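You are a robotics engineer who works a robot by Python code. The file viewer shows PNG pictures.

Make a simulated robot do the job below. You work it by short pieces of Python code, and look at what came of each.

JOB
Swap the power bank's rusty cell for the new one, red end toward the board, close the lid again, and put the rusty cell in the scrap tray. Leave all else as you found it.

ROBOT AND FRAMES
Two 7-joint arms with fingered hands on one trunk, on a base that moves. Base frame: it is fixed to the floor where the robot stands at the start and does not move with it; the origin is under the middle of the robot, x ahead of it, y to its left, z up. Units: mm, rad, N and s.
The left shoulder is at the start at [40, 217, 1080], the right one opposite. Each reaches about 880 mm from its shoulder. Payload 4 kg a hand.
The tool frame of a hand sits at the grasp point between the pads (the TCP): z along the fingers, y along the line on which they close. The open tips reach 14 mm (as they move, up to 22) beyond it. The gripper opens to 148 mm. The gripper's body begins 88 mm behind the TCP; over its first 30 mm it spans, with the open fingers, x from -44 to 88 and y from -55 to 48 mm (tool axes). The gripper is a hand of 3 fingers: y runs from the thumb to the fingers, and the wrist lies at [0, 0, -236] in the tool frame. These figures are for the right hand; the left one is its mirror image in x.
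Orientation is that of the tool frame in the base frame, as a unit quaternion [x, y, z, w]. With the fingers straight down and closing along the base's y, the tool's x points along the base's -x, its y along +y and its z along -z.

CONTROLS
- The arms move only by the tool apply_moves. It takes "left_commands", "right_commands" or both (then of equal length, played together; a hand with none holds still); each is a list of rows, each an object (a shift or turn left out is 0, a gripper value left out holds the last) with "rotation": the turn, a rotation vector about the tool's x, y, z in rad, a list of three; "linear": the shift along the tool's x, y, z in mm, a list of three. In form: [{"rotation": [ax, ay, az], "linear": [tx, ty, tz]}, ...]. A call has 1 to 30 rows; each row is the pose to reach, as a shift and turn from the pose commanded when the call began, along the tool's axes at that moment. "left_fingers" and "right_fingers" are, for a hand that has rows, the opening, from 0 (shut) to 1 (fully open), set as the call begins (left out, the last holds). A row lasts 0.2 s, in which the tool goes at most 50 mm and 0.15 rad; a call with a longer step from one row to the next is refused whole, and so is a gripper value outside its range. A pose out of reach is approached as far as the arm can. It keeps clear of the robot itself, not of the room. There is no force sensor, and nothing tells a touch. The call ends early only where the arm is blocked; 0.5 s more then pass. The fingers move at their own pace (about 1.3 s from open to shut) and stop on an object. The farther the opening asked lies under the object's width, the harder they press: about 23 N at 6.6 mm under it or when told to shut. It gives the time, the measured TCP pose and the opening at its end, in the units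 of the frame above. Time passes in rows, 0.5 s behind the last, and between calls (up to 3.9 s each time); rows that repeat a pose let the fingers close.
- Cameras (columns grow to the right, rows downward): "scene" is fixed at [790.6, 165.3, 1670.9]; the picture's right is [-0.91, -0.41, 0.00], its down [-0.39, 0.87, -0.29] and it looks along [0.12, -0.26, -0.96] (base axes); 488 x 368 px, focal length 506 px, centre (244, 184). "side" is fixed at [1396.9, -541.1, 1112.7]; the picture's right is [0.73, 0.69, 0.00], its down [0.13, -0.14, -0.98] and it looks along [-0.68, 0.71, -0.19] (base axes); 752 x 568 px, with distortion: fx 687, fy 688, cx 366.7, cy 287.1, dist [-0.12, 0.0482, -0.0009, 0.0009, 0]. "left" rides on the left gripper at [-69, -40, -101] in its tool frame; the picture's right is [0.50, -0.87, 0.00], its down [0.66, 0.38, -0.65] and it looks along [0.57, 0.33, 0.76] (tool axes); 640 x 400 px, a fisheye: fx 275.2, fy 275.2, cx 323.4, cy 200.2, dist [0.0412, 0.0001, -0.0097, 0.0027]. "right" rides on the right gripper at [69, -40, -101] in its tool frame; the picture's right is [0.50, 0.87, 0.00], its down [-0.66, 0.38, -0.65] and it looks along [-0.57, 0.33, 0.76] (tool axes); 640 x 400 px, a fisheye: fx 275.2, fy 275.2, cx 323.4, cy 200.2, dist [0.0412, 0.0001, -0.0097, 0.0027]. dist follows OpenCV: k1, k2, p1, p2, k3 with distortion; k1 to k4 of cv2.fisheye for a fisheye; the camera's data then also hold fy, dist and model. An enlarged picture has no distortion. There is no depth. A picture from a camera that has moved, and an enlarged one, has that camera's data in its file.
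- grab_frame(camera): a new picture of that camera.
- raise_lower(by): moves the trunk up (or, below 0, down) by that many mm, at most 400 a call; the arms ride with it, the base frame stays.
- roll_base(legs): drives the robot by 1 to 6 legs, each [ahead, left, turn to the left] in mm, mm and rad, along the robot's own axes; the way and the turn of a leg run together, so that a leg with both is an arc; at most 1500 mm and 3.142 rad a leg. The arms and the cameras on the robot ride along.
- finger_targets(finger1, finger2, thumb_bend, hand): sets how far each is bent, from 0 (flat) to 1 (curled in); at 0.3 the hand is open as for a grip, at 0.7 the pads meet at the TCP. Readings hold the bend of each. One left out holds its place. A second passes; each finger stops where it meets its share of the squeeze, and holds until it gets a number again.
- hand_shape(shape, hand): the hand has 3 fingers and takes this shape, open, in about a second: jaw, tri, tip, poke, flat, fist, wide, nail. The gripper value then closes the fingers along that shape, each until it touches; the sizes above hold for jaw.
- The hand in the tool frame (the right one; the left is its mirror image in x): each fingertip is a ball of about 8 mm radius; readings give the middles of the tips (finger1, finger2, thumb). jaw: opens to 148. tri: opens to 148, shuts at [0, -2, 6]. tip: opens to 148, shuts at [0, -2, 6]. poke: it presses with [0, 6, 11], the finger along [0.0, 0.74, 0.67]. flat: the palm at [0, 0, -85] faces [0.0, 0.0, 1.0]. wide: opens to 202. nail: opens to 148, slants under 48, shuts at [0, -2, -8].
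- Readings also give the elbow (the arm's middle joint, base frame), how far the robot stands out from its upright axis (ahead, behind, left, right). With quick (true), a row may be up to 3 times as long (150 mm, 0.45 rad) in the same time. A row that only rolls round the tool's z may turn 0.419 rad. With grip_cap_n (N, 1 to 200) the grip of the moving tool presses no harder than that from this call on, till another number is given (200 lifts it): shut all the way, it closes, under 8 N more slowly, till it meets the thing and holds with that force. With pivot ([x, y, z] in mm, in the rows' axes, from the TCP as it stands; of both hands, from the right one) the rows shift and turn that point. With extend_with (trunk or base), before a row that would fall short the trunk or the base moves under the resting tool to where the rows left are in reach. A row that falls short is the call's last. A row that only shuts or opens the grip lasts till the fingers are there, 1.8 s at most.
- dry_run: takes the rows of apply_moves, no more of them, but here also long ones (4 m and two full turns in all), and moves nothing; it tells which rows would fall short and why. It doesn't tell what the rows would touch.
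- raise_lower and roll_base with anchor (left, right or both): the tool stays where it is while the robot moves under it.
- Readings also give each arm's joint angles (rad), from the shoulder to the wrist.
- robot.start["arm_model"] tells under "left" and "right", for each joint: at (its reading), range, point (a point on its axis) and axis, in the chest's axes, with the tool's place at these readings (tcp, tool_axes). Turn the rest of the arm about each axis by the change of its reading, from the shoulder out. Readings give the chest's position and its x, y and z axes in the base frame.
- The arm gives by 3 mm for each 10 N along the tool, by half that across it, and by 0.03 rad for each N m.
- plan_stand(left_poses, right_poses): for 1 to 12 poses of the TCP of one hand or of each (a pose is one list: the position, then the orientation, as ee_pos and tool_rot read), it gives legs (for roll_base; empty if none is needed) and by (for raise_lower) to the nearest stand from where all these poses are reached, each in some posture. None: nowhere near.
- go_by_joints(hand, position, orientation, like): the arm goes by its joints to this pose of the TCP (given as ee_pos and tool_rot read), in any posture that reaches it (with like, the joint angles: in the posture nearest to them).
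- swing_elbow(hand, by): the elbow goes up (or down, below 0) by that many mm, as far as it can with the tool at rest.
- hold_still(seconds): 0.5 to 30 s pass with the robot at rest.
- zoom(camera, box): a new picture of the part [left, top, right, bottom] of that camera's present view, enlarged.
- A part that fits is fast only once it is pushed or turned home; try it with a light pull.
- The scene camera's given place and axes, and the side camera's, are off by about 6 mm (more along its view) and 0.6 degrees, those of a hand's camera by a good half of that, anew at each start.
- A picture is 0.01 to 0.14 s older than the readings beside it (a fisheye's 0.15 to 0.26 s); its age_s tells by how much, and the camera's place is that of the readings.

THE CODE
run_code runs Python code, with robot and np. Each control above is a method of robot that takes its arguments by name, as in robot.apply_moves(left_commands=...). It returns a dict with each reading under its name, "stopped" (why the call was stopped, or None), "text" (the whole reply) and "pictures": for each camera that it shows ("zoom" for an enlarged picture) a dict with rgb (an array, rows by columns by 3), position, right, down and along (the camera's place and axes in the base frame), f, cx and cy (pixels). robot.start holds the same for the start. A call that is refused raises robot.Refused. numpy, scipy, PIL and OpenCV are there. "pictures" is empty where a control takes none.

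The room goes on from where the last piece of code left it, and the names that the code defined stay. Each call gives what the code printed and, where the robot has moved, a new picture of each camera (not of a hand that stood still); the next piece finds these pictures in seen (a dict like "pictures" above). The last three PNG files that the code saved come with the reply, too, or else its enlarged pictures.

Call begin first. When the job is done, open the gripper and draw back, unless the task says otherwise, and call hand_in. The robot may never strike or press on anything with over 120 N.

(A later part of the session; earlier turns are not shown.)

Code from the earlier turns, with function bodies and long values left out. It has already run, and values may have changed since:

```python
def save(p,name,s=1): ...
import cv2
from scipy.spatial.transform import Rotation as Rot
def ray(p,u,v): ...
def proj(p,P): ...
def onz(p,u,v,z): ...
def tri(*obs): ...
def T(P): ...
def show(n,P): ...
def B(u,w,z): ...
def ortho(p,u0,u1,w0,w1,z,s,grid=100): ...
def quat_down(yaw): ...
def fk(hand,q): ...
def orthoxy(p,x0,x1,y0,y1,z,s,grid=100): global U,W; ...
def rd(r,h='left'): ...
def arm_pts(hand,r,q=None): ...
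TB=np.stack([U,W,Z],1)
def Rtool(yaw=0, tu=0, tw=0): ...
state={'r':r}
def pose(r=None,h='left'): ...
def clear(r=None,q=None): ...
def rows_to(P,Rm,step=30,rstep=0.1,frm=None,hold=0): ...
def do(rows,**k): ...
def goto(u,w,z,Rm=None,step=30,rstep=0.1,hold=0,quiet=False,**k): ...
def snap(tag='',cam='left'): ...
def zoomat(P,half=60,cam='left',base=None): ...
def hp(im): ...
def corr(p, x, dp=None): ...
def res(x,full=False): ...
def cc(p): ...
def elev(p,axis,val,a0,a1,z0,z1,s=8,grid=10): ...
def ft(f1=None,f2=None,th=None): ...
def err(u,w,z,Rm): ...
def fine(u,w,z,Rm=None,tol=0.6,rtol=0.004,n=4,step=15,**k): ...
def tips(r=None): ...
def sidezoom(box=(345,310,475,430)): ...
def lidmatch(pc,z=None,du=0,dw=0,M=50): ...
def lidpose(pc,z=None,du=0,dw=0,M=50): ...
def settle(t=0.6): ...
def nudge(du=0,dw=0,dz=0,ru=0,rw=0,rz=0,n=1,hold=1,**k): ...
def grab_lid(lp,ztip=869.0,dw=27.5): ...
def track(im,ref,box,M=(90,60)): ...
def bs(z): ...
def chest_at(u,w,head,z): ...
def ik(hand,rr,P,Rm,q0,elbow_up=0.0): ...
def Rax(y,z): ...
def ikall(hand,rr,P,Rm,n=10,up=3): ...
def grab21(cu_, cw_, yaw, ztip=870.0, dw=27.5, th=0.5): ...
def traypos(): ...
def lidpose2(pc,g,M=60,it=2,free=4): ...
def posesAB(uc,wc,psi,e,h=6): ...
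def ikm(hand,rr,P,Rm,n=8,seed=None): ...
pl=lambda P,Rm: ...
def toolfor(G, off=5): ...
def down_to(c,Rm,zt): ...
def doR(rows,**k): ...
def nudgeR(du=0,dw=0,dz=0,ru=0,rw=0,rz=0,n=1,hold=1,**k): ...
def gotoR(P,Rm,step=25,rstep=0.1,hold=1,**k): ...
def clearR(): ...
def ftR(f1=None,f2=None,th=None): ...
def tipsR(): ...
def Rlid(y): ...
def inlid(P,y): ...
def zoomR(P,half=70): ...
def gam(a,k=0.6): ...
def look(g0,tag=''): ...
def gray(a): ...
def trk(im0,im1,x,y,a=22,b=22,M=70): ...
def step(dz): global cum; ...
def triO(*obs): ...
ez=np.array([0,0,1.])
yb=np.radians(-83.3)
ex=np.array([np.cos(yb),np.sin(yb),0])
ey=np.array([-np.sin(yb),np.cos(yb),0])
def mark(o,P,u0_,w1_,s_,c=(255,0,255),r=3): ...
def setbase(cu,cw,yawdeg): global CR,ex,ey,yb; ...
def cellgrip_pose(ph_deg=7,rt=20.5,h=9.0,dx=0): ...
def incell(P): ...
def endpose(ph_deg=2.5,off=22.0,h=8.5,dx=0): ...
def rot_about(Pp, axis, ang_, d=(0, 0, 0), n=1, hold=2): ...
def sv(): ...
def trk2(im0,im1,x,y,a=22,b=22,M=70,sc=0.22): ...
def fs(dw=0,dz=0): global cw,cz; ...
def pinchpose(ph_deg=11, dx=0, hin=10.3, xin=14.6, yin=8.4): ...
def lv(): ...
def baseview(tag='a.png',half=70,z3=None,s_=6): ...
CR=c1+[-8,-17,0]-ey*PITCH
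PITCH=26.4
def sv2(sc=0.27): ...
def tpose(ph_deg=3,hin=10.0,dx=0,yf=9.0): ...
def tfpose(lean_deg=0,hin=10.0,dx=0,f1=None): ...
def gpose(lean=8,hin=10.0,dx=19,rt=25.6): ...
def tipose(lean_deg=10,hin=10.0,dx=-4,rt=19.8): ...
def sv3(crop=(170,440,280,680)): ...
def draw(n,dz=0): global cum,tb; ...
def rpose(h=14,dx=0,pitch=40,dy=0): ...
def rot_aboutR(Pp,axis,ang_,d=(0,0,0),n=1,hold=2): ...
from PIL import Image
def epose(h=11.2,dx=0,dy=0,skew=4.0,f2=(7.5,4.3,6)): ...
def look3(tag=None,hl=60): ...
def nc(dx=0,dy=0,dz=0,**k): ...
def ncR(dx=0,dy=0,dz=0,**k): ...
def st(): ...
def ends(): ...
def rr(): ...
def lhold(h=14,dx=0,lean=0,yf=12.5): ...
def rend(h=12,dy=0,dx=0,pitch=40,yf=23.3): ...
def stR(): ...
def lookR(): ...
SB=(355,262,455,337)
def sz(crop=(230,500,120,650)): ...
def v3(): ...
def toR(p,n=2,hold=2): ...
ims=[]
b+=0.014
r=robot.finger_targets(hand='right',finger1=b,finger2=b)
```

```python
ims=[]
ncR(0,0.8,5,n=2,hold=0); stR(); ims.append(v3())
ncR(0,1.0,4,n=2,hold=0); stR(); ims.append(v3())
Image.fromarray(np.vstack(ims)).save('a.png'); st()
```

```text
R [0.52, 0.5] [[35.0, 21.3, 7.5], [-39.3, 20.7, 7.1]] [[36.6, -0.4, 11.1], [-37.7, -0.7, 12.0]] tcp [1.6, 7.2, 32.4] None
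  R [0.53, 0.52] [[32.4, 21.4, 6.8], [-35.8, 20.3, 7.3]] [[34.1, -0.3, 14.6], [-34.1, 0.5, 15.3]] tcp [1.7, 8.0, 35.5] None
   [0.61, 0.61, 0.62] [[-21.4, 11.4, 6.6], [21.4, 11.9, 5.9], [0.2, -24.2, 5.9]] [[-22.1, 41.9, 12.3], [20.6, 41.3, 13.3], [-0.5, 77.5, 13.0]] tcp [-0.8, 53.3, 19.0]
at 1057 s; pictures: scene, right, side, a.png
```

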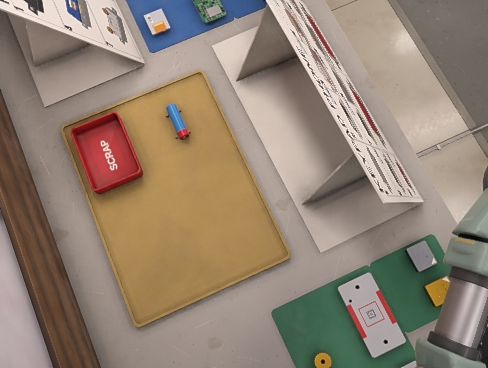

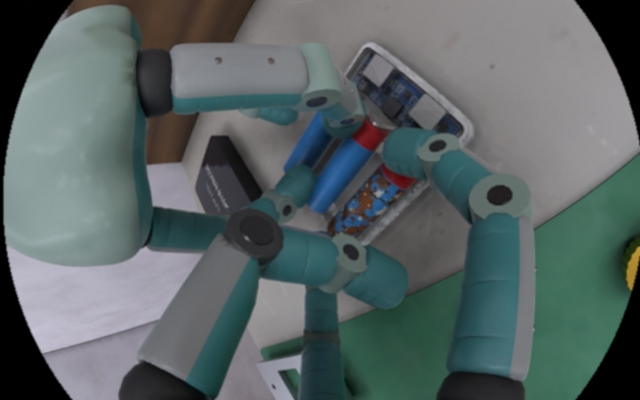

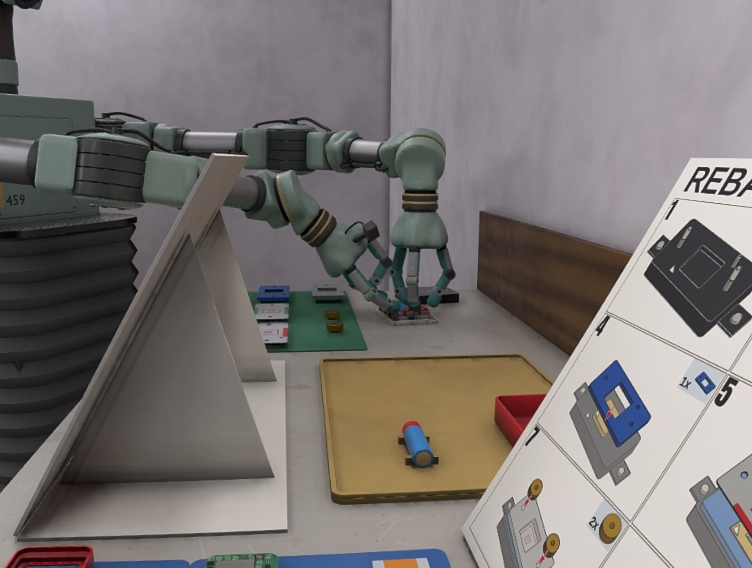

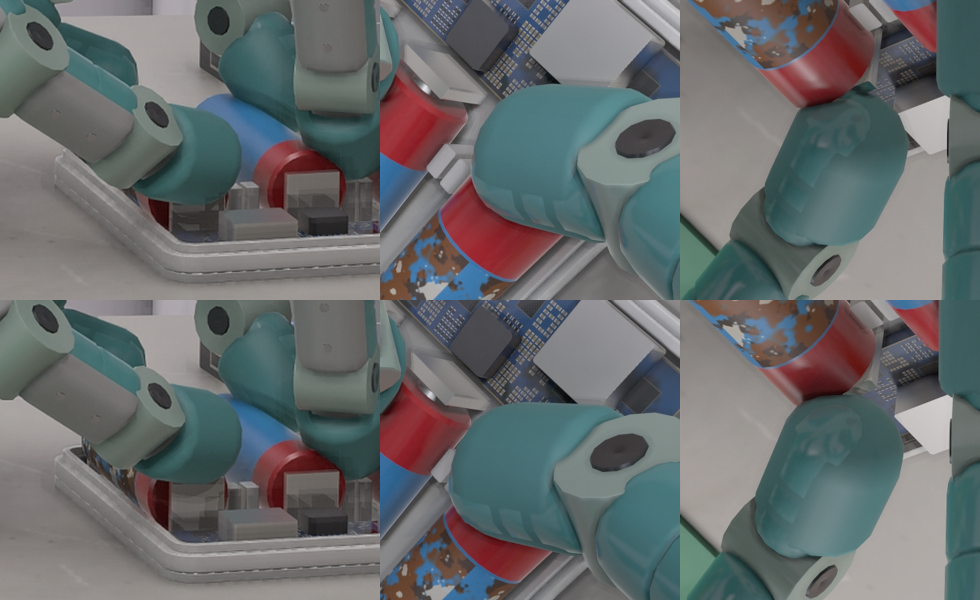

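```python
ncR(0,4.5,18,n=4,hold=0); stR(); ims=[v3()]; st()
Image.fromarray(np.vstack(ims)).save('a.png')
Image.fromarray(gam(sidezoom(SB)['rgb'],0.8)).save('b.png')
```

```text
R [0.63, 0.59] [[17.0, 18.0, 2.6], [-24.0, 17.3, 4.6]] [[17.7, 4.3, 38.9], [-23.3, 6.0, 38.3]] tcp [0.7, 13.7, 54.5] None
   [0.61, 0.61, 0.62] [[-21.4, 11.4, 6.6], [21.4, 11.9, 5.9], [0.2, -24.2, 5.9]] [[-22.5, 41.7, 12.5], [20.3, 41.1, 13.4], [-0.8, 77.3, 13.2]] tcp [-1.1, 53.1, 19.2]
at 1059 s; pictures: scene, right, side, a.png, b.png
```

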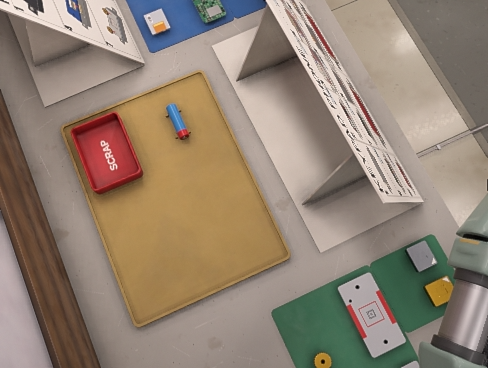

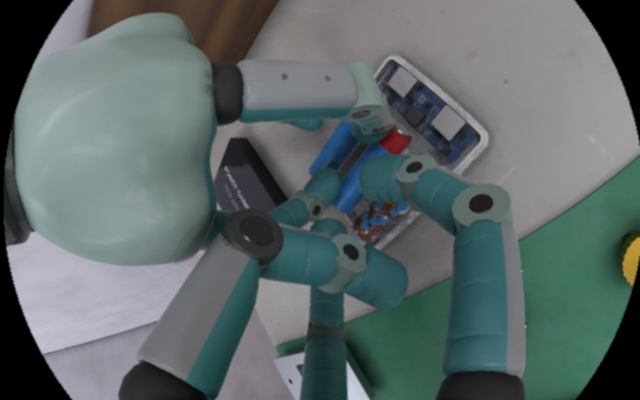

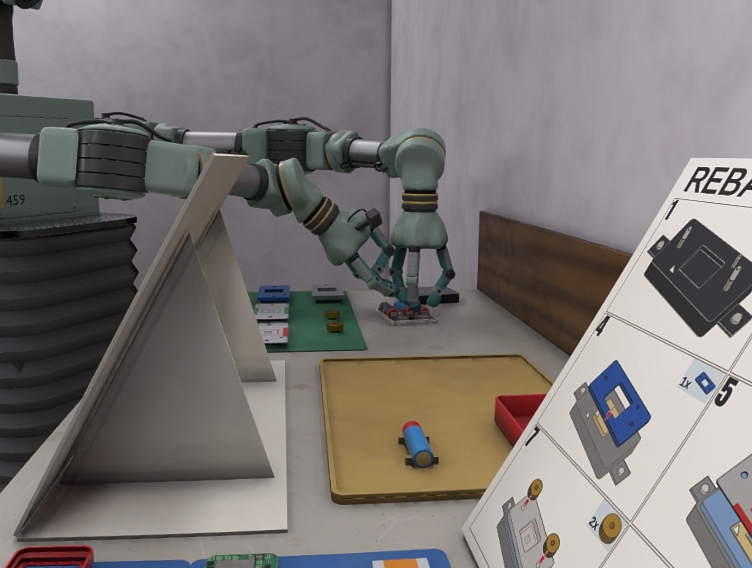

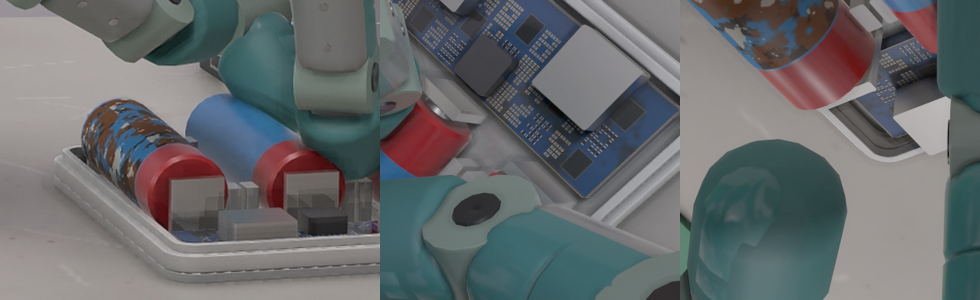

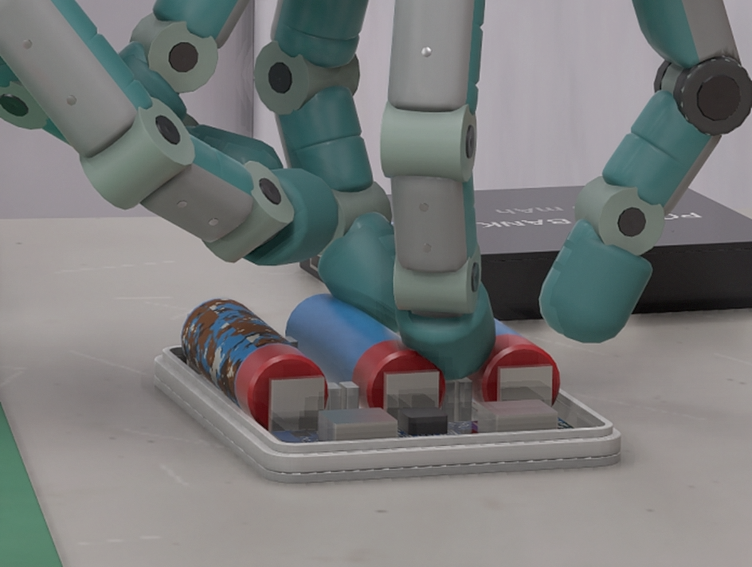

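```python
ftR(0.47,0.47,None)
ncR(0,-70,45,n=4,hold=1)
r=robot.hand_shape(shape='nail',hand='right'); state['r']=r; print(r['right_fingertips'],r['right_bend'],r['right_grip_width'])
ims=[]
for g in (0.2,0.0):
    r=doR([dict(linear=[0,0,0],rotation=[0,0,0])]*7,right_fingers=g); print(r['right_fingertips'],r['right_bend'],r['right_grip_width'])
    c=tipsR().mean(0); ps=robot.grab_frame(camera='side')['pictures']['side']; q=proj(ps,B(*c))[0]
    a=gam(sidezoom((int(q[0]-55),int(q[1]-45),int(q[0]+35),int(q[1]+23)))['rgb'],0.8)
    z=gam(zoomR(B(*c),60)['rgb'],0.8)
    ims.append(np.hstack([cv2.resize(a,(600,452)),cv2.resize(z,(452,452))]))
Image.fromarray(np.vstack(ims)).save('a.png')
```

```text
R [0.47, 0.47, 1.0] [[44.3, 24.4, 5.9], [-43.6, 25.3, 5.7], [-0.4, 28.2, -37.8]] None
[[69.8, 40.2, 5.5], [-70.6, 40.3, 6.1], [-0.1, -75.8, 8.1]] [0.31, 0.31, 0.33] 138.8
[[19.9, 10.7, -8.2], [-20.2, 10.8, -8.5], [0.2, -23.5, -7.4]] [0.67, 0.67, 0.56] 29.7
[[5.5, 4.1, -7.8], [-5.8, 2.8, -7.9], [-0.5, -4.8, -8.0]] [0.75, 0.75, 0.65] 0.1
at 1069 s; pictures: scene, right, side, a.png
```

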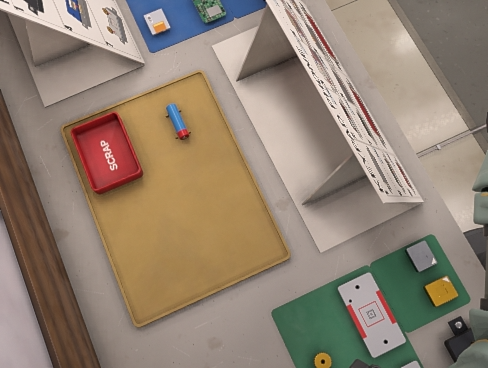

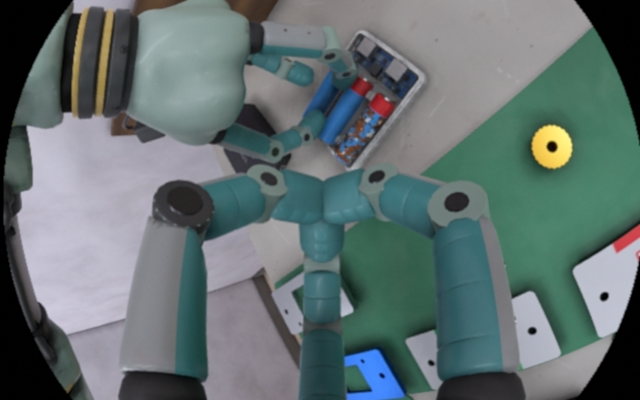

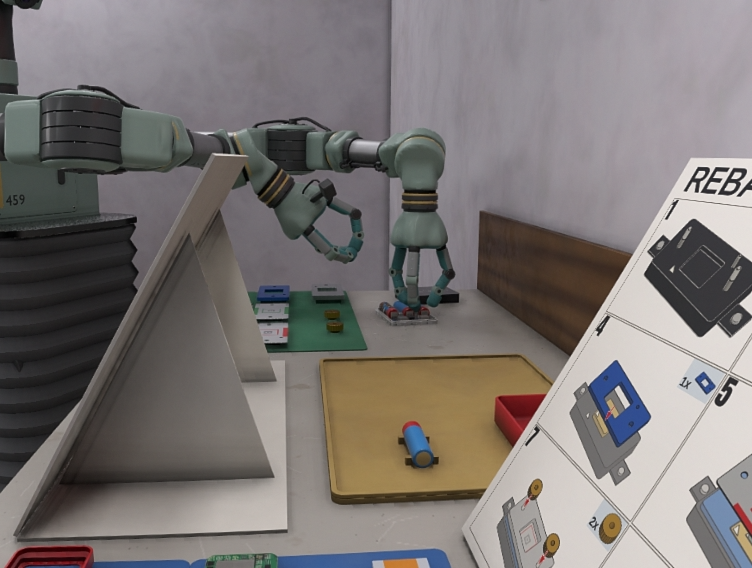

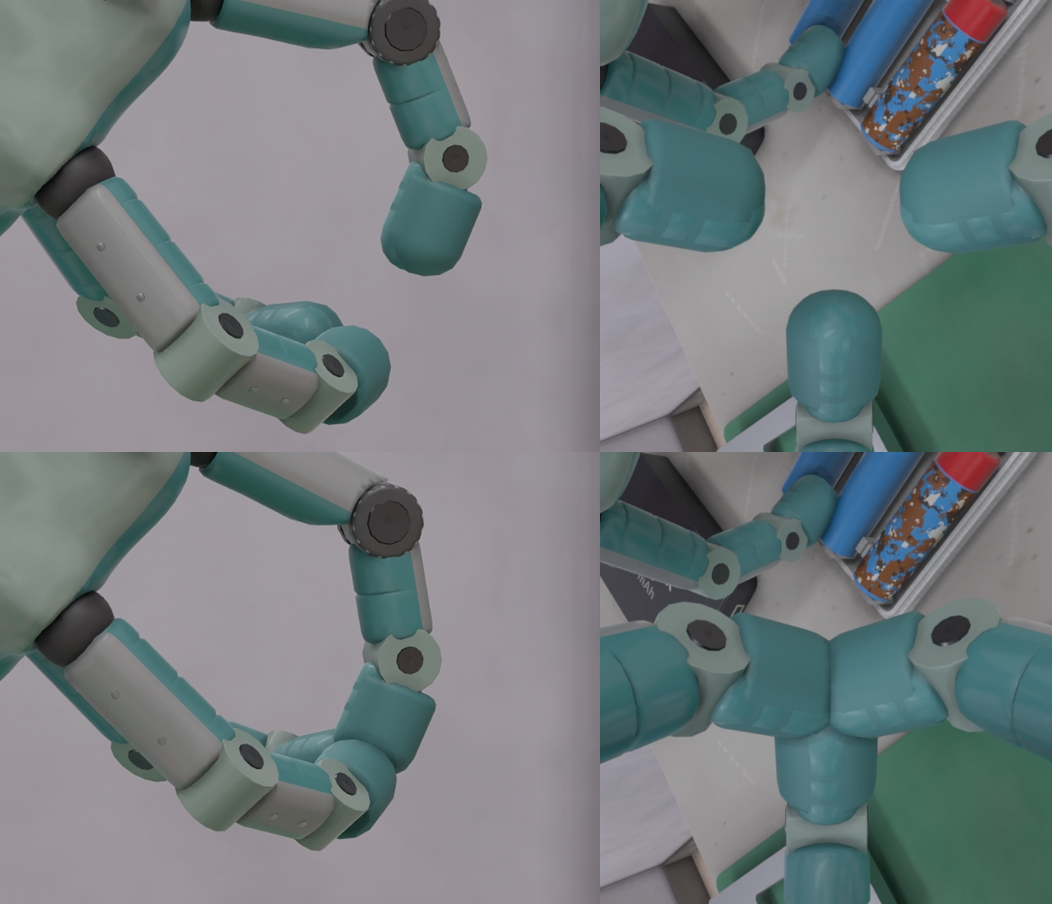

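```python
nc(0,0,14,n=2,hold=0); nc(0,0,45,n=2,hold=1)
ncR(-20,-30,15,n=2,hold=1)
R0=TB.T@Rtool(np.radians(185)); xa=R0[:,0]
Rr=Rot.from_rotvec(xa*np.radians(8)).as_matrix()@R0
if (Rr@np.array([0,-30,0]))[2]>0: Rr=Rot.from_rotvec(-xa*np.radians(8)).as_matrix()@R0
goto(425,660,925,TB@Rr,step=25,hold=1)
r=robot.hand_shape(shape='nail',hand='left'); state['r']=r
nudge(0,0,0,hold=7,left_fingers=0.28); print(state['r']['left_fingertips']); print(tips())
```

```text
t 1074.0 stopped None | robot [151.9, -133.8, 0.311] uw [202.42  -0.97] trunk [-304.0, 201.0]
left tcp uwz [367.72 679.21 927.9 ] y [0.113, -0.99, 0.08] z [0.009, -0.079, -0.997] grip 31.2 elbow [ 219.36  457.43 1151.1 ] q [1.627, 0.093, -1.756, 0.176, -2.005, 2.03, 0.066]
clear [324, 282, 300]
[[-25.4, 13.7, -7.3], [24.3, 13.9, -9.0], [1.1, -28.5, -8.0]]
[[345.58 662.73 936.32]
 [394.97 668.3  937.89]
 [367.13 707.59 933.64]]
at 1079 s; pictures: scene, right, left, side
```

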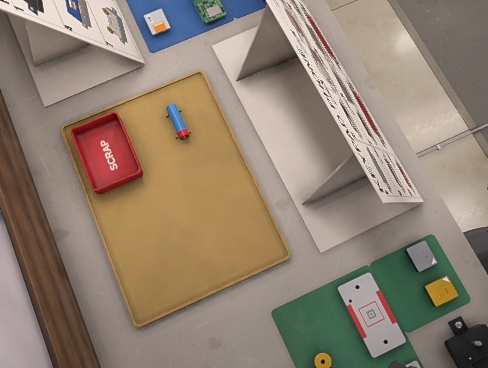

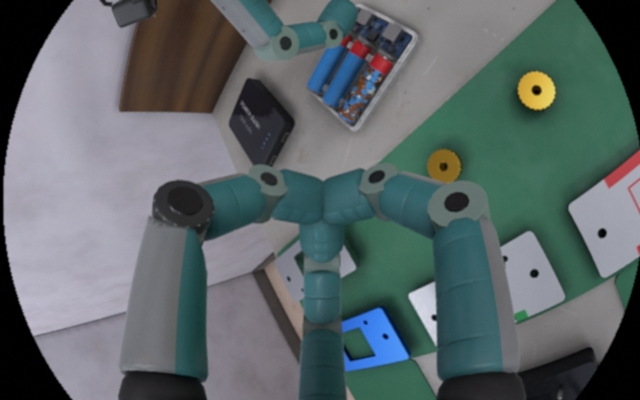

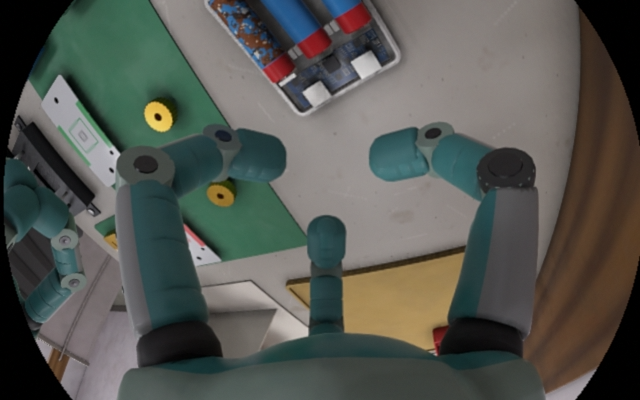

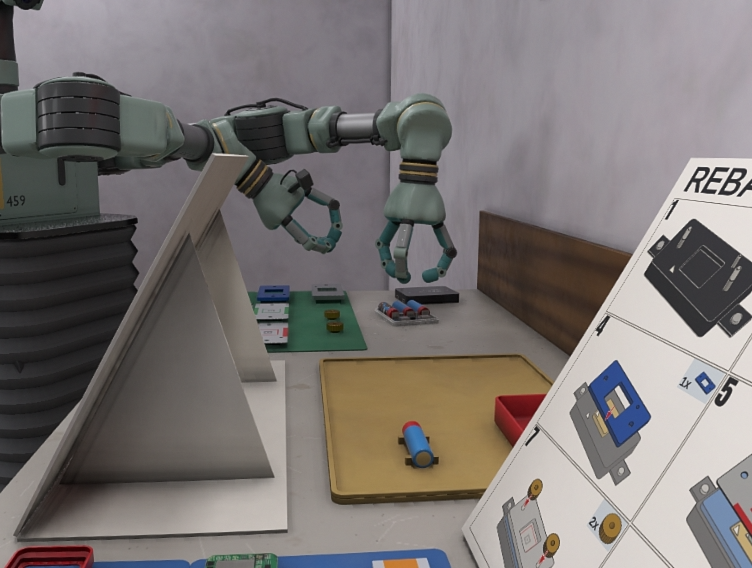

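```python
R0=TB.T@Rtool(yb+np.pi); Rr=Rot.from_rotvec(-ex*np.radians(4)).as_matrix()@R0
th=np.array([0,-28.5,-8]); print((np.array(state['r']['left_fingertips'])@Rr.T).round(1))
Pt=CR+ey*(2*PITCH-3)-ex*22+ez*(9.2+12)-Rr@th
goto(*(Pt+[0,0,40]),TB@Rr,step=25,hold=1); goto(*(Pt+[0,0,5]),TB@Rr,step=12,hold=2); st()
ims=[]
for i in range(6):
    nudge(0,0,-1.5,hold=1); st(); ims.append(gam(sidezoom((385,278,445,323))['rgb'],0.8)[100:400,150:550])
Image.fromarray(np.vstack([np.hstack(ims[:3]),np.hstack(ims[3:])])).save('a.png')
```

```text
[[-23.1 -16.9   8.2]
 [ 26.   -9.4   9.9]
 [ -3.3  28.8   6. ]]
t 1080.5 stopped None | robot [151.9, -133.8, 0.311] uw [202.42  -0.97] trunk [-304.0, 201.0]
left tcp uwz [269.42 674.01 916.5 ] y [0.148, -0.986, 0.073] z [0.009, -0.073, -0.997] grip 40.6 elbow [  58.24  507.04 1152.3 ] q [1.648, 0.574, -1.677, 0.981, -2.037, 1.934, 0.469]
clear [492, 368, 364]
t 1081.9 stopped None | robot [151.9, -133.8, 0.311] uw [202.42  -0.97] trunk [-304.0, 201.0]
left tcp uwz [273.09 674.82 880.8 ] y [0.157, -0.985, 0.065] z [0.014, -0.064, -0.998] grip 40.6 elbow [  58.11  508.25 1130.7 ] q [1.58, 0.574, -1.655, 0.991, -2.044, 1.857, 0.527]
clear [491, 364, 363]
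   [0.63, 0.63, 0.52] [[-25.4, 13.7, -7.3], [24.3, 13.9, -9.0], [1.1, -28.5, -8.0]] [[-47.0, 8.6, 27.9], [2.7, 8.7, 29.8], [-20.7, 50.9, 25.9]] tcp [-21.6, 21.9, 19.8]
   [0.63, 0.63, 0.52] [[-25.4, 13.7, -7.3], [24.3, 13.9, -9.0], [1.1, -28.5, -8.0]] [[-46.0, 7.0, 25.8], [3.7, 7.1, 27.7], [-19.7, 49.2, 23.8]] tcp [-20.6, 20.3, 17.7]
   [0.63, 0.63, 0.52] [[-25.4, 13.7, -7.3], [24.3, 13.9, -9.0], [1.1, -28.5, -8.0]] [[-46.3, 7.6, 24.8], [3.4, 7.8, 26.7], [-19.9, 49.9, 22.8]] tcp [-20.9, 20.9, 16.7]
   [0.63, 0.63, 0.52] [[-25.4, 13.7, -7.3], [24.3, 13.9, -9.0], [1.1, -28.5, -8.0]] [[-46.1, 7.0, 22.3], [3.6, 7.1, 24.2], [-19.8, 49.3, 20.3]] tcp [-20.7, 20.3, 14.2]
   [0.63, 0.63, 0.52] [[-25.4, 13.7, -7.3], [24.3, 13.9, -9.0], [1.1, -28.5, -8.0]] [[-46.9, 8.0, 22.1], [2.8, 8.2, 24.0], [-20.6, 50.3, 20.1]] tcp [-21.5, 21.4, 14.0]
   [0.63, 0.63, 0.52] [[-25.4, 13.7, -7.3], [24.3, 13.9, -9.0], [1.1, -28.5, -8.0]] [[-45.8, 7.6, 20.0], [3.9, 7.7, 21.9], [-19.5, 49.9, 18.0]] tcp [-20.4, 20.9, 11.9]
   [0.63, 0.63, 0.52] [[-25.4, 13.7, -7.3], [24.3, 13.9, -9.0], [1.1, -28.5, -8.0]] [[-45.9, 7.3, 18.8], [3.8, 7.6, 20.7], [-19.6, 49.7, 16.8]] tcp [-20.5, 20.7, 10.7]
at 1086 s; pictures: scene, left, side, a.png
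```

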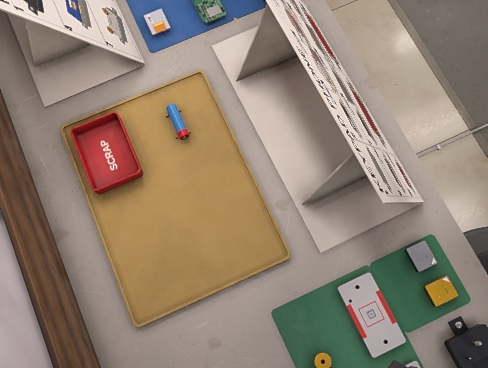

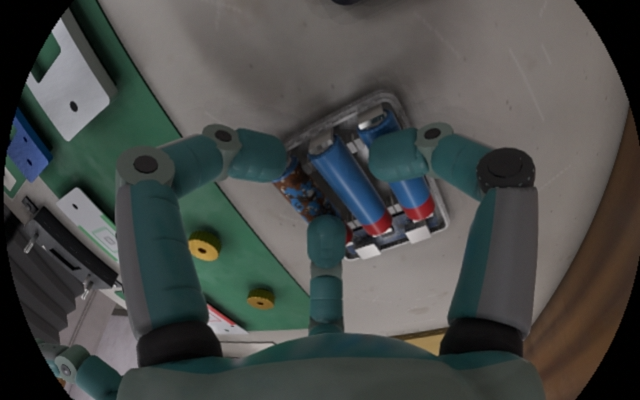

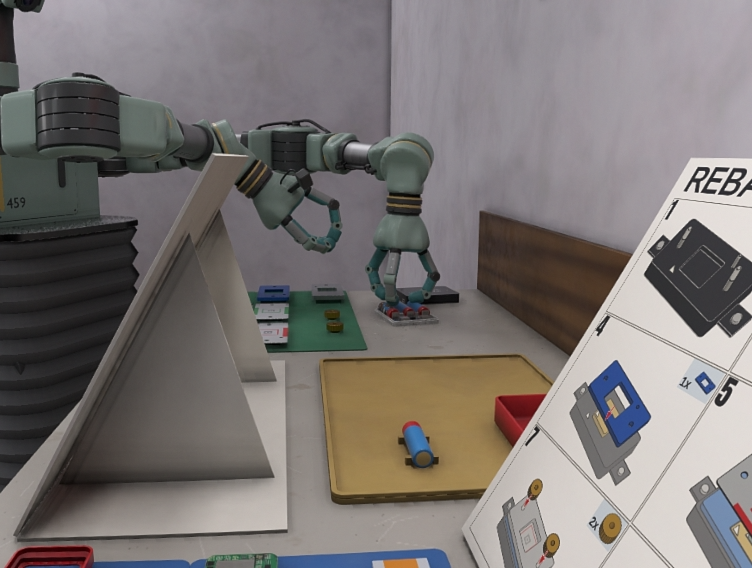

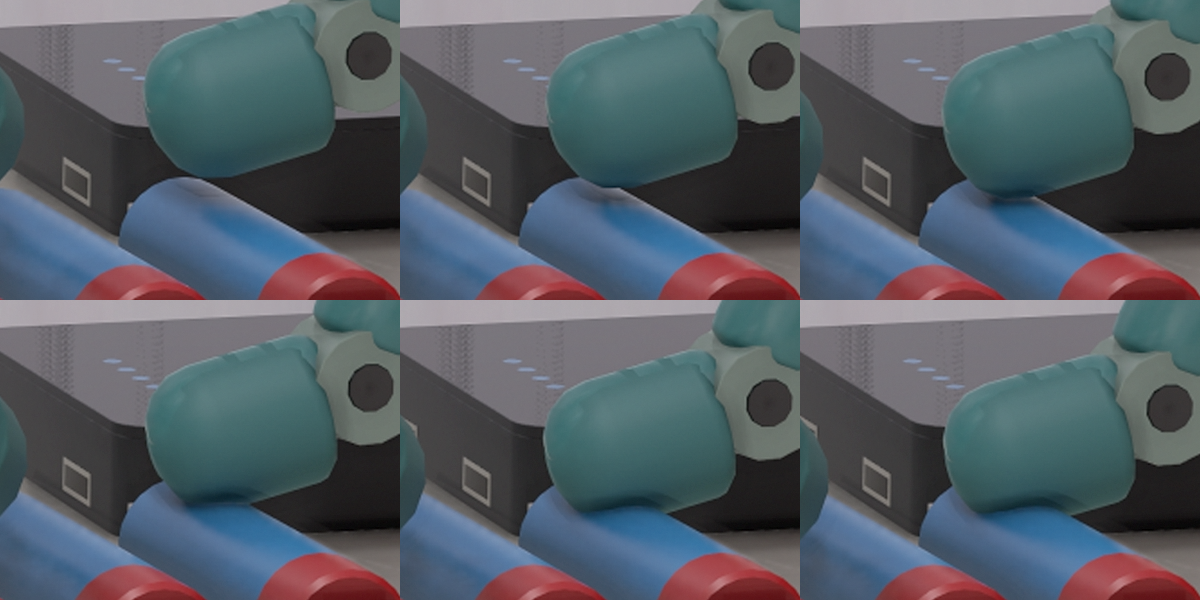

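```python
ims=[]; NB=(385,278,445,323)
i0=sidezoom(NB)['rgb']
for i in range(4):
    nudge(0,0,-1.2,hold=1); st(); im=sidezoom(NB)['rgb']; print('    tip',trk2(i0,im,500,210,45,40,M=50,sc=0.128),'joint',trk2(i0,im,520,208,28,28,M=50,sc=0.128)); ims.append(gam(im,0.8)[100:400,150:550])
nudge(0,0,16,n=2,hold=1)
tp=tips()
z1=gam(zoomat(B(*tp[1]),22)['rgb'],0.6); z2=gam(zoomat(B(*tp[2]),26)['rgb'],0.6)
z3=gam(sidezoom((398,280,428,303))['rgb'],0.6)
Image.fromarray(np.vstack([np.hstack(ims[:2]),np.hstack(ims[2:])])).save('a.png')
Image.fromarray(np.hstack([cv2.resize(z1,(500,500)),cv2.resize(z2,(500,500))])).save('b.png')
Image.fromarray(z3).save('c.png')
```

```text
[0.63, 0.63, 0.52] [[-25.4, 13.7, -7.3], [24.3, 13.9, -9.0], [0.1, -29.6, -9.6]] [[-46.2, 7.4, 18.4], [3.5, 7.5, 20.3], [-20.9, 50.9, 18.0]] tcp [-20.9, 20.7, 10.3]
    tip (-0.25, -0.66, 0.99) joint (-0.25, -0.66, 1.0)
   [0.63, 0.63, 0.52] [[-25.4, 13.7, -7.3], [24.3, 13.9, -9.0], [-0.7, -28.0, -9.5]] [[-46.1, 8.0, 18.3], [3.6, 8.2, 20.2], [-21.6, 49.9, 17.9]] tcp [-20.7, 21.4, 10.2]
    tip (-0.13, -0.75, 0.99) joint (-0.14, -0.76, 0.99)
   [0.63, 0.63, 0.52] [[-25.4, 13.7, -7.3], [24.3, 13.9, -9.0], [-0.7, -28.0, -9.5]] [[-45.9, 8.8, 18.0], [3.8, 9.0, 19.9], [-21.4, 50.7, 17.8]] tcp [-20.5, 22.2, 10.0]
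    tip (-0.3, -0.77, 0.99) joint (-0.3, -0.77, 0.99)
   [0.63, 0.63, 0.52] [[-25.4, 13.7, -7.3], [24.3, 13.9, -9.0], [-0.7, -28.0, -9.5]] [[-45.8, 8.3, 17.8], [3.9, 8.5, 19.9], [-21.4, 50.2, 17.8]] tcp [-20.4, 21.7, 9.9]
    tip (-0.24, -0.72, 0.99) joint (-0.25, -0.72, 0.99)
at 1089 s; pictures: scene, left, side, a.png, b.png, c.png
```

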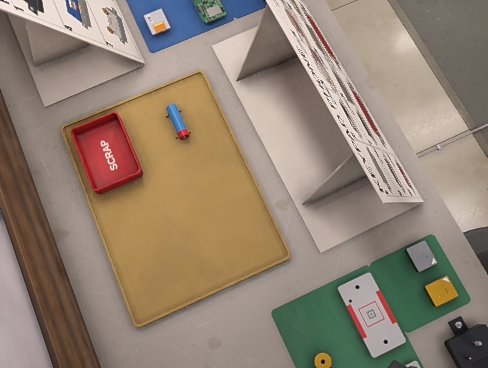

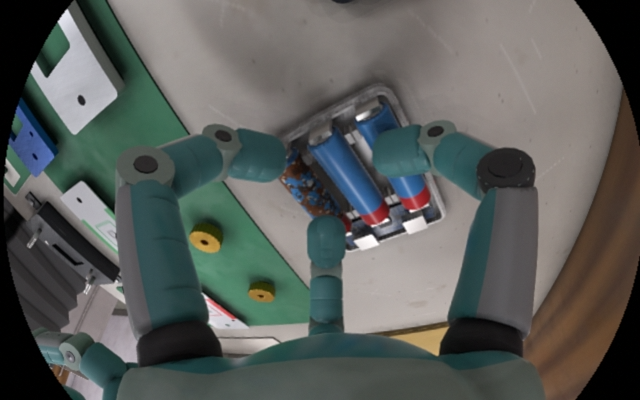

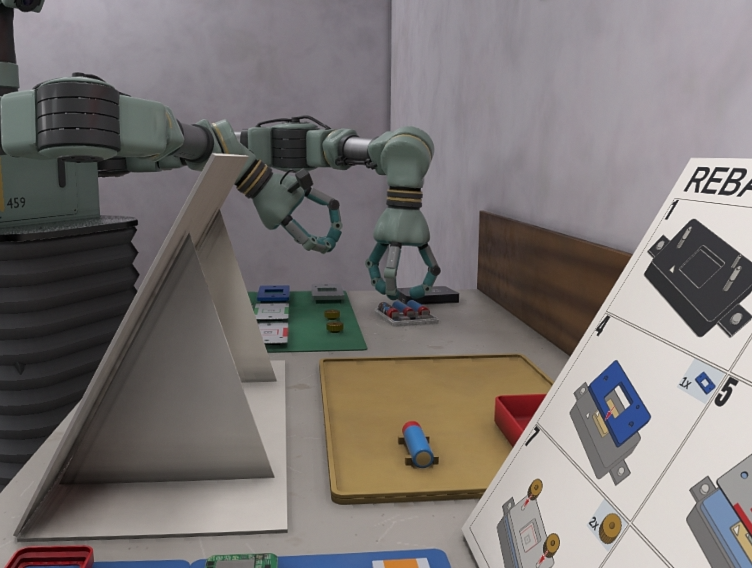

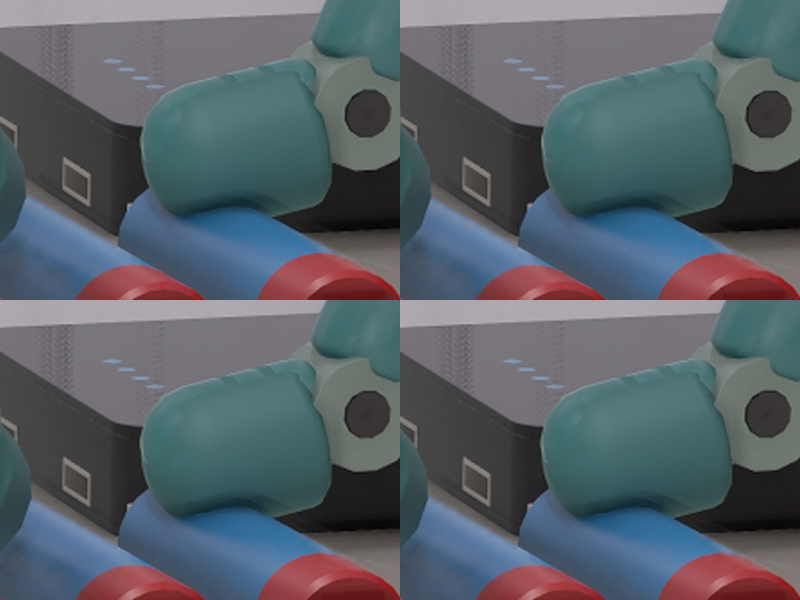

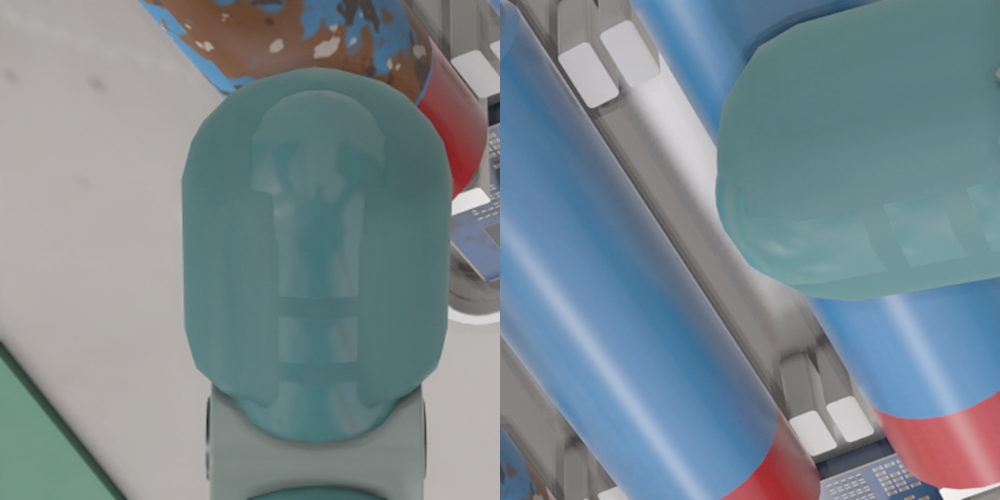

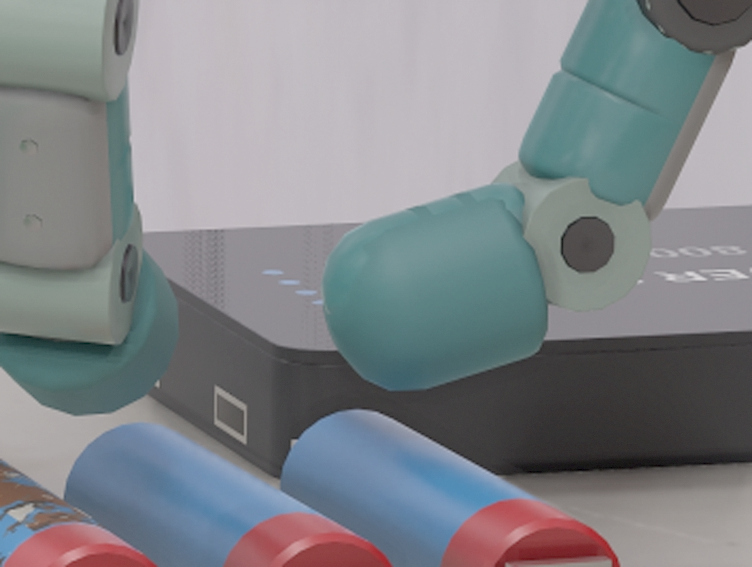

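```python
nudge(0,0,25,n=2,hold=0)
r=robot.hand_shape(shape='jaw',hand='left'); state['r']=r
P_,R_=lhold(h=45,lean=0); goto(*P_,R_,step=20,hold=6,left_fingers=0.22); st()
ftR(0.47,0.47,0.6); ftR(None,None,1.0); 
def rend2(h=12,dy=0,dx=0,pitch=58,yf=22.0):
    pit=np.radians(pitch); zR=ey*np.cos(pit)-ez*np.sin(pit); yR=ey*np.sin(pit)+ez*np.cos(pit)
    return CR+ey*dy+ez*h+ex*dx-yf*yR-6*zR, TB@np.stack([np.cross(yR,zR),yR,zR],1)
rd(state['r'],'right'); print([l for l in state['r']['text'].split('\n') if 'allow' in l])
rows=[dict(linear=[0,0,0],rotation=[0,0,np.pi*0.98*(i+1)/12]) for i in range(12)]
print(robot.dry_run(right_commands=rows)['text'][:300])
```

```text
t 1093.4 stopped None | robot [151.9, -133.8, 0.311] uw [202.42  -0.97] trunk [-304.0, 201.0]
left tcp uwz [287.08 709.59 910.8 ] y [0.153, -0.988, 0.003] z [-0.003, -0.004, -1.0] grip 35.5 elbow [ 101.91  500.94 1148.6 ] q [1.635, 0.447, -1.702, 0.731, -2.051, 1.881, 0.374]
clear [446, 364, 364]
   [0.64, 0.64, 0.59] [[-18.1, 9.3, 4.8], [16.5, 10.1, 4.8], [-0.2, -27.0, 5.4]] [[-20.6, 44.8, 45.1], [14.0, 44.0, 45.0], [-2.7, 81.1, 44.3]] tcp [-2.5, 54.1, 49.8]
R [0.47, 0.47, 0.6] [[43.8, 24.2, 5.4], [-43.6, 25.0, 6.0], [0.3, -26.5, 6.2]] None
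R [0.47, 0.47, 1.0] [[43.8, 24.2, 5.4], [-43.6, 25.0, 6.0], [0.2, 26.9, -34.0]] None
t 1096.2 stopped None | robot [151.9, -133.8, 0.311] uw [202.42  -0.97] trunk [-304.0, 201.0]
right tcp uwz [291.47 565.06 975.5 ] y [0.097, -0.632, -0.769] z [-0.124, 0.759, -0.639] grip 44.8 elbow [ 556.19  251.11 1159.1 ] q [1.656, -0.04, -1.689, 1.676, 1.148, -1.243, -1.506]
[]
every row is in reach
right fingertips at the last pose, as now bent (base frame): [[564.0, 276.0, 989.0], [640.0, 233.0, 993.0], [587.0, 229.0, 1018.0]]
at 1096 s; pictures: scene, right, left, side
```

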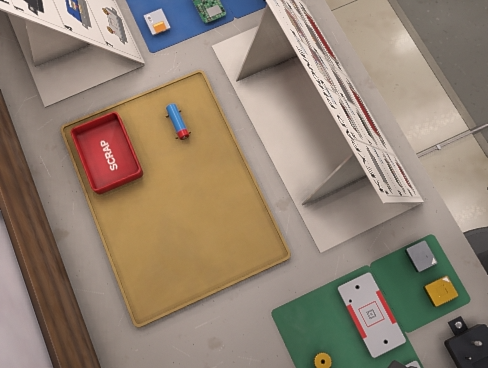

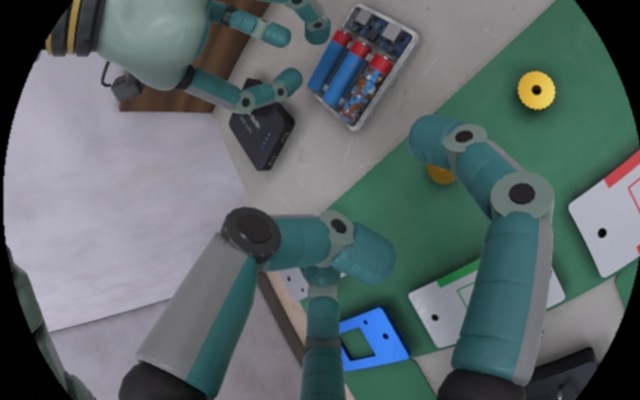

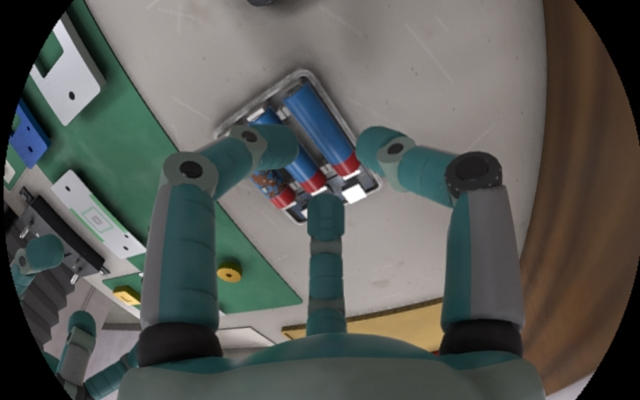

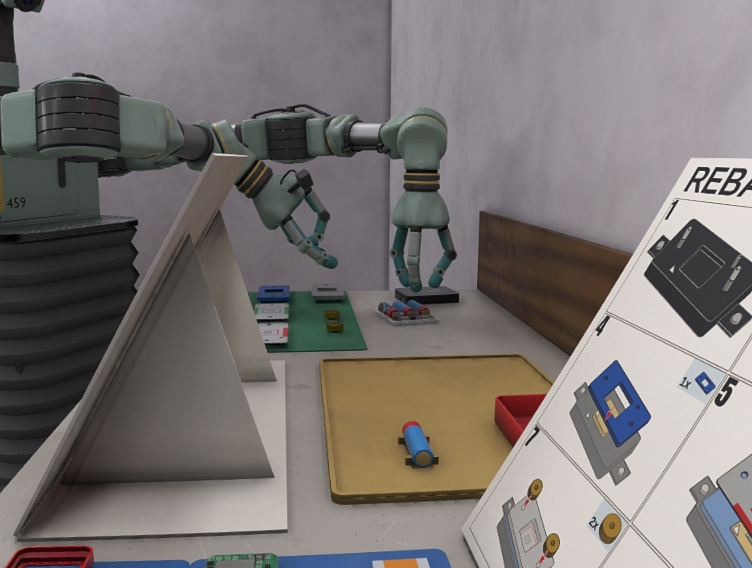

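```python
r=doR(rows+[rows[-1]]); rd(r,'right')
st()
P_,R_=lhold(h=22,lean=0); goto(*(P_+ey*0.5),R_,step=12,hold=3); st()
z3=baseview(half=100)
PR,RR=rend2(h=60,dy=-40,pitch=52); gotoR(B(*PR),RR,step=20,hold=1); stR()
PR,RR=rend2(h=10,dy=3,pitch=52); print(robot.dry_run(right_commands=rows_to(B(*PR),RR,12,0.1,frm=pose(h='right')))['text'][:300])
```

```text
t 1099.4 stopped None | robot [151.9, -133.8, 0.311] uw [202.42  -0.97] trunk [-304.0, 201.0]
right tcp uwz [289.93 567.43 974.9 ] y [-0.156, 0.623, 0.767] z [-0.122, 0.758, -0.641] grip 47.4 elbow [ 509.76  242.58 1000.8 ] q [1.129, -0.14, -1.089, 1.665, 1.038, -1.775, 1.211]
   [0.61, 0.62, 0.61] [[-21.4, 11.8, 6.5], [18.9, 12.3, 5.9], [0.1, -24.2, 5.9]] [[-23.9, 42.1, 43.4], [16.4, 41.6, 43.9], [-2.4, 78.1, 43.8]] tcp [-2.5, 54.0, 49.8]
t 1100.5 stopped None | robot [151.9, -133.8, 0.311] uw [202.42  -0.97] trunk [-304.0, 201.0]
left tcp uwz [291.38 707.1  888.8 ] y [0.154, -0.988, -0.004] z [0.0, 0.004, -1.0] grip 31.9 elbow [  98.77  503.78 1136.1 ] q [1.588, 0.454, -1.682, 0.757, -2.054, 1.82, 0.426]
clear [448, 360, 360]
   [0.61, 0.62, 0.61] [[-21.4, 11.8, 6.5], [18.9, 12.3, 5.9], [0.1, -24.2, 5.9]] [[-20.0, 39.2, 21.2], [20.3, 38.7, 21.9], [1.5, 75.2, 22.0]] tcp [1.4, 51.0, 27.8]
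t 1101.9 stopped None | robot [151.9, -133.8, 0.311] uw [202.42  -0.97] trunk [-304.0, 201.0]
right tcp uwz [309.51 596.72 912.3 ] y [-0.121, 0.777, 0.618] z [-0.093, 0.611, -0.786] grip 47.6 elbow [ 489.81  251.45 1003.6 ] q [1.145, -0.204, -1.082, 1.342, 1.134, -1.71, 1.086]
clearR [131, 127, 218]
  R [0.47, 0.47] [[43.8, 24.2, 5.4], [-43.6, 25.0, 6.0]] [[-41.4, -38.5, 61.9], [46.0, -37.5, 62.1]] tcp [2.4, -60.9, 51.3] None
every row is in reach
right fingertips at the last pose, as now bent (base frame): [[621.0, 327.0, 873.0], [694.0, 280.0, 873.0], [645.0, 283.0, 911.0]]
at 1102 s; pictures: scene, right, left, side, a.png
```

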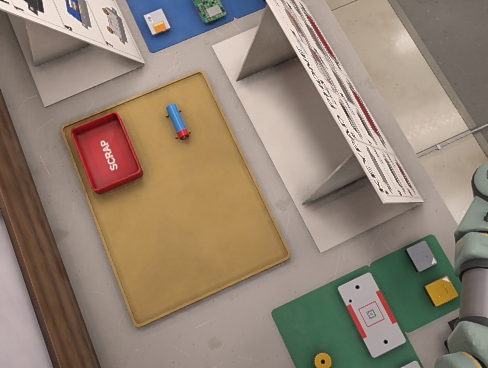

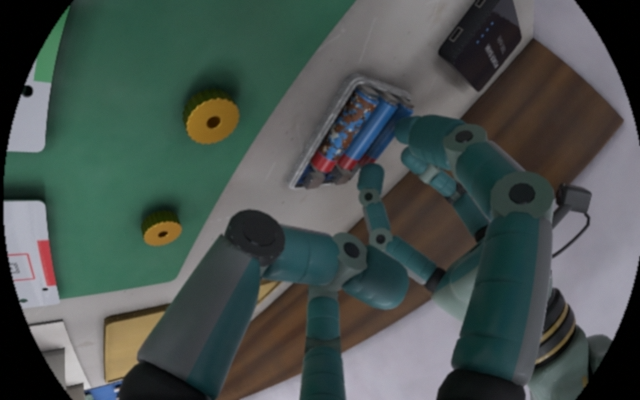

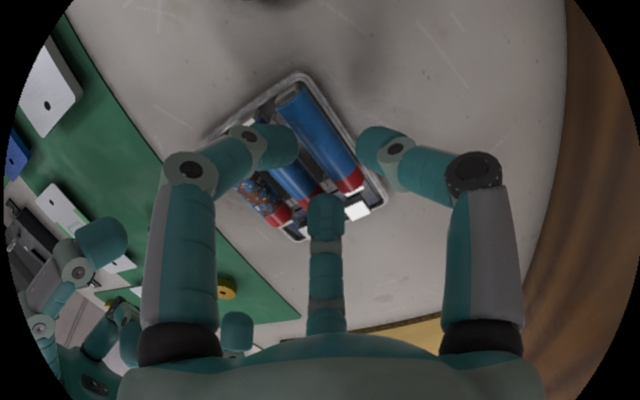

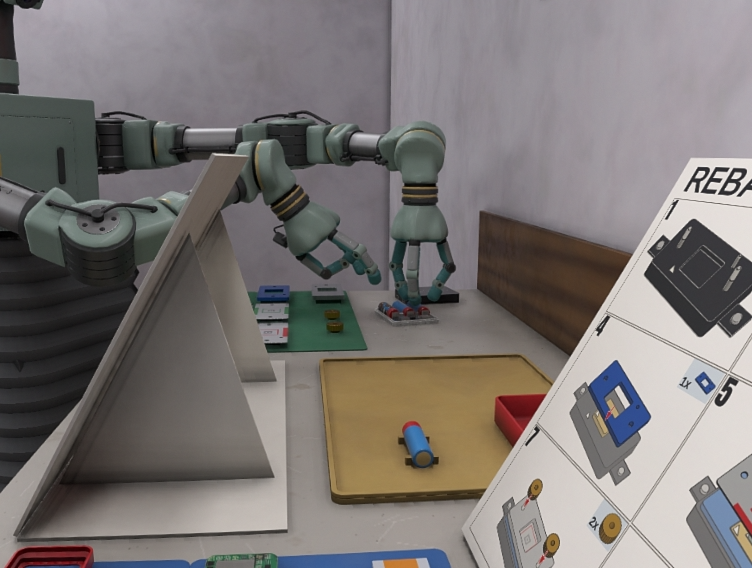

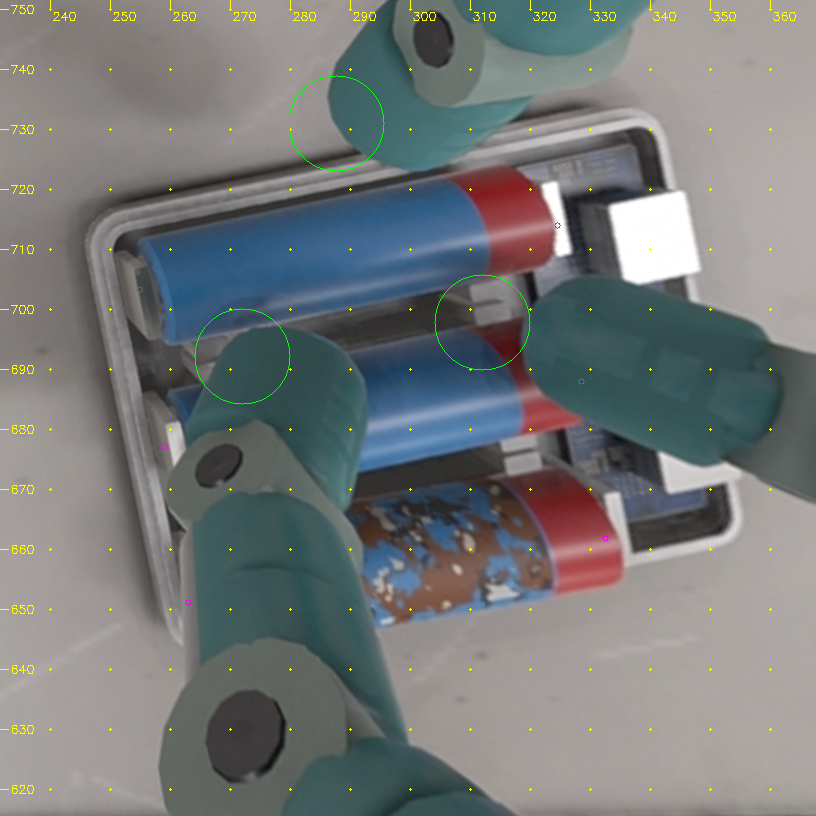

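```python
r=robot.swing_elbow(hand='right',by=110); state['r']=r; rd(r,'right'); print(clearR())
setbase(300.0,656.5,11.4)
P_,R_=lhold(h=17,lean=0); goto(*(P_+ey*0.3),R_,step=6,hold=3); st()
for i in range(3):
    nc(0,0,-3.5,hold=1); st()
z3=baseview(half=100)
PR,RR=rend2(h=30,dy=-2,pitch=52); gotoR(B(*PR),RR,step=15,hold=3); stR()
Image.fromarray(gam(sidezoom((310,220,450,335))['rgb'],0.8)).save('b.png')
```

```text
t 1103.4 stopped None | robot [151.9, -133.8, 0.311] uw [202.42  -0.97] trunk [-304.0, 201.0]
right tcp uwz [308.09 594.69 911.6 ] y [-0.121, 0.776, 0.619] z [-0.091, 0.612, -0.785] grip 47.6 elbow [ 530.24  262.31 1102.2 ] q [1.501, -0.12, -1.587, 1.346, 1.358, -1.293, 1.262]
[160, 133, 219]
t 1104.9 stopped None | robot [151.9, -133.8, 0.311] uw [202.42  -0.97] trunk [-304.0, 201.0]
left tcp uwz [287.39 707.87 885.3 ] y [0.196, -0.981, 0.008] z [0.004, -0.007, -1.0] grip 31.9 elbow [  98.88  501.22 1131.6 ] q [1.585, 0.461, -1.667, 0.759, -2.066, 1.84, 0.456]
clear [451, 364, 364]
   [0.61, 0.62, 0.61] [[-21.4, 11.8, 6.5], [18.9, 12.3, 5.9], [0.1, -24.2, 5.9]] [[-23.6, 41.0, 17.8], [16.7, 40.5, 18.5], [-2.1, 77.0, 18.2]] tcp [-2.2, 52.8, 24.3]
   [0.61, 0.62, 0.61] [[-21.4, 11.8, 6.5], [18.9, 12.3, 5.9], [0.1, -24.2, 5.9]] [[-21.6, 41.6, 15.8], [18.7, 41.0, 16.5], [-0.1, 77.6, 16.2]] tcp [-0.2, 53.4, 22.3]
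   [0.61, 0.62, 0.61] [[-21.4, 11.8, 6.5], [18.9, 12.3, 5.9], [0.1, -24.2, 5.9]] [[-22.6, 40.9, 13.3], [17.7, 40.3, 14.0], [-1.1, 76.9, 13.7]] tcp [-1.2, 52.7, 19.8]
   [0.61, 0.62, 0.61] [[-21.4, 11.8, 6.5], [20.8, 12.1, 6.3], [0.1, -24.2, 5.9]] [[-22.9, 39.8, 10.2], [19.3, 39.5, 10.6], [-1.4, 75.8, 10.6]] tcp [-1.5, 51.6, 16.7]
t 1108.3 stopped None | robot [151.9, -133.8, 0.311] uw [202.42  -0.97] trunk [-304.0, 201.0]
right tcp uwz [304.56 635.4  883.3 ] y [-0.152, 0.775, 0.613] z [-0.124, 0.601, -0.79] grip 47.6 elbow [ 495.8   271.81 1083.2 ] q [1.431, -0.216, -1.562, 1.066, 1.365, -1.162, 0.983]
clearR [151, 130, 223]
  R [0.47, 0.47] [[43.8, 24.2, 5.4], [-43.6, 25.0, 6.0]] [[-43.4, 0.9, 33.1], [44.0, 1.8, 32.7]] tcp [0.3, -21.6, 22.3] None
at 1108 s; pictures: scene, right, left, side, a.png, b.png
```

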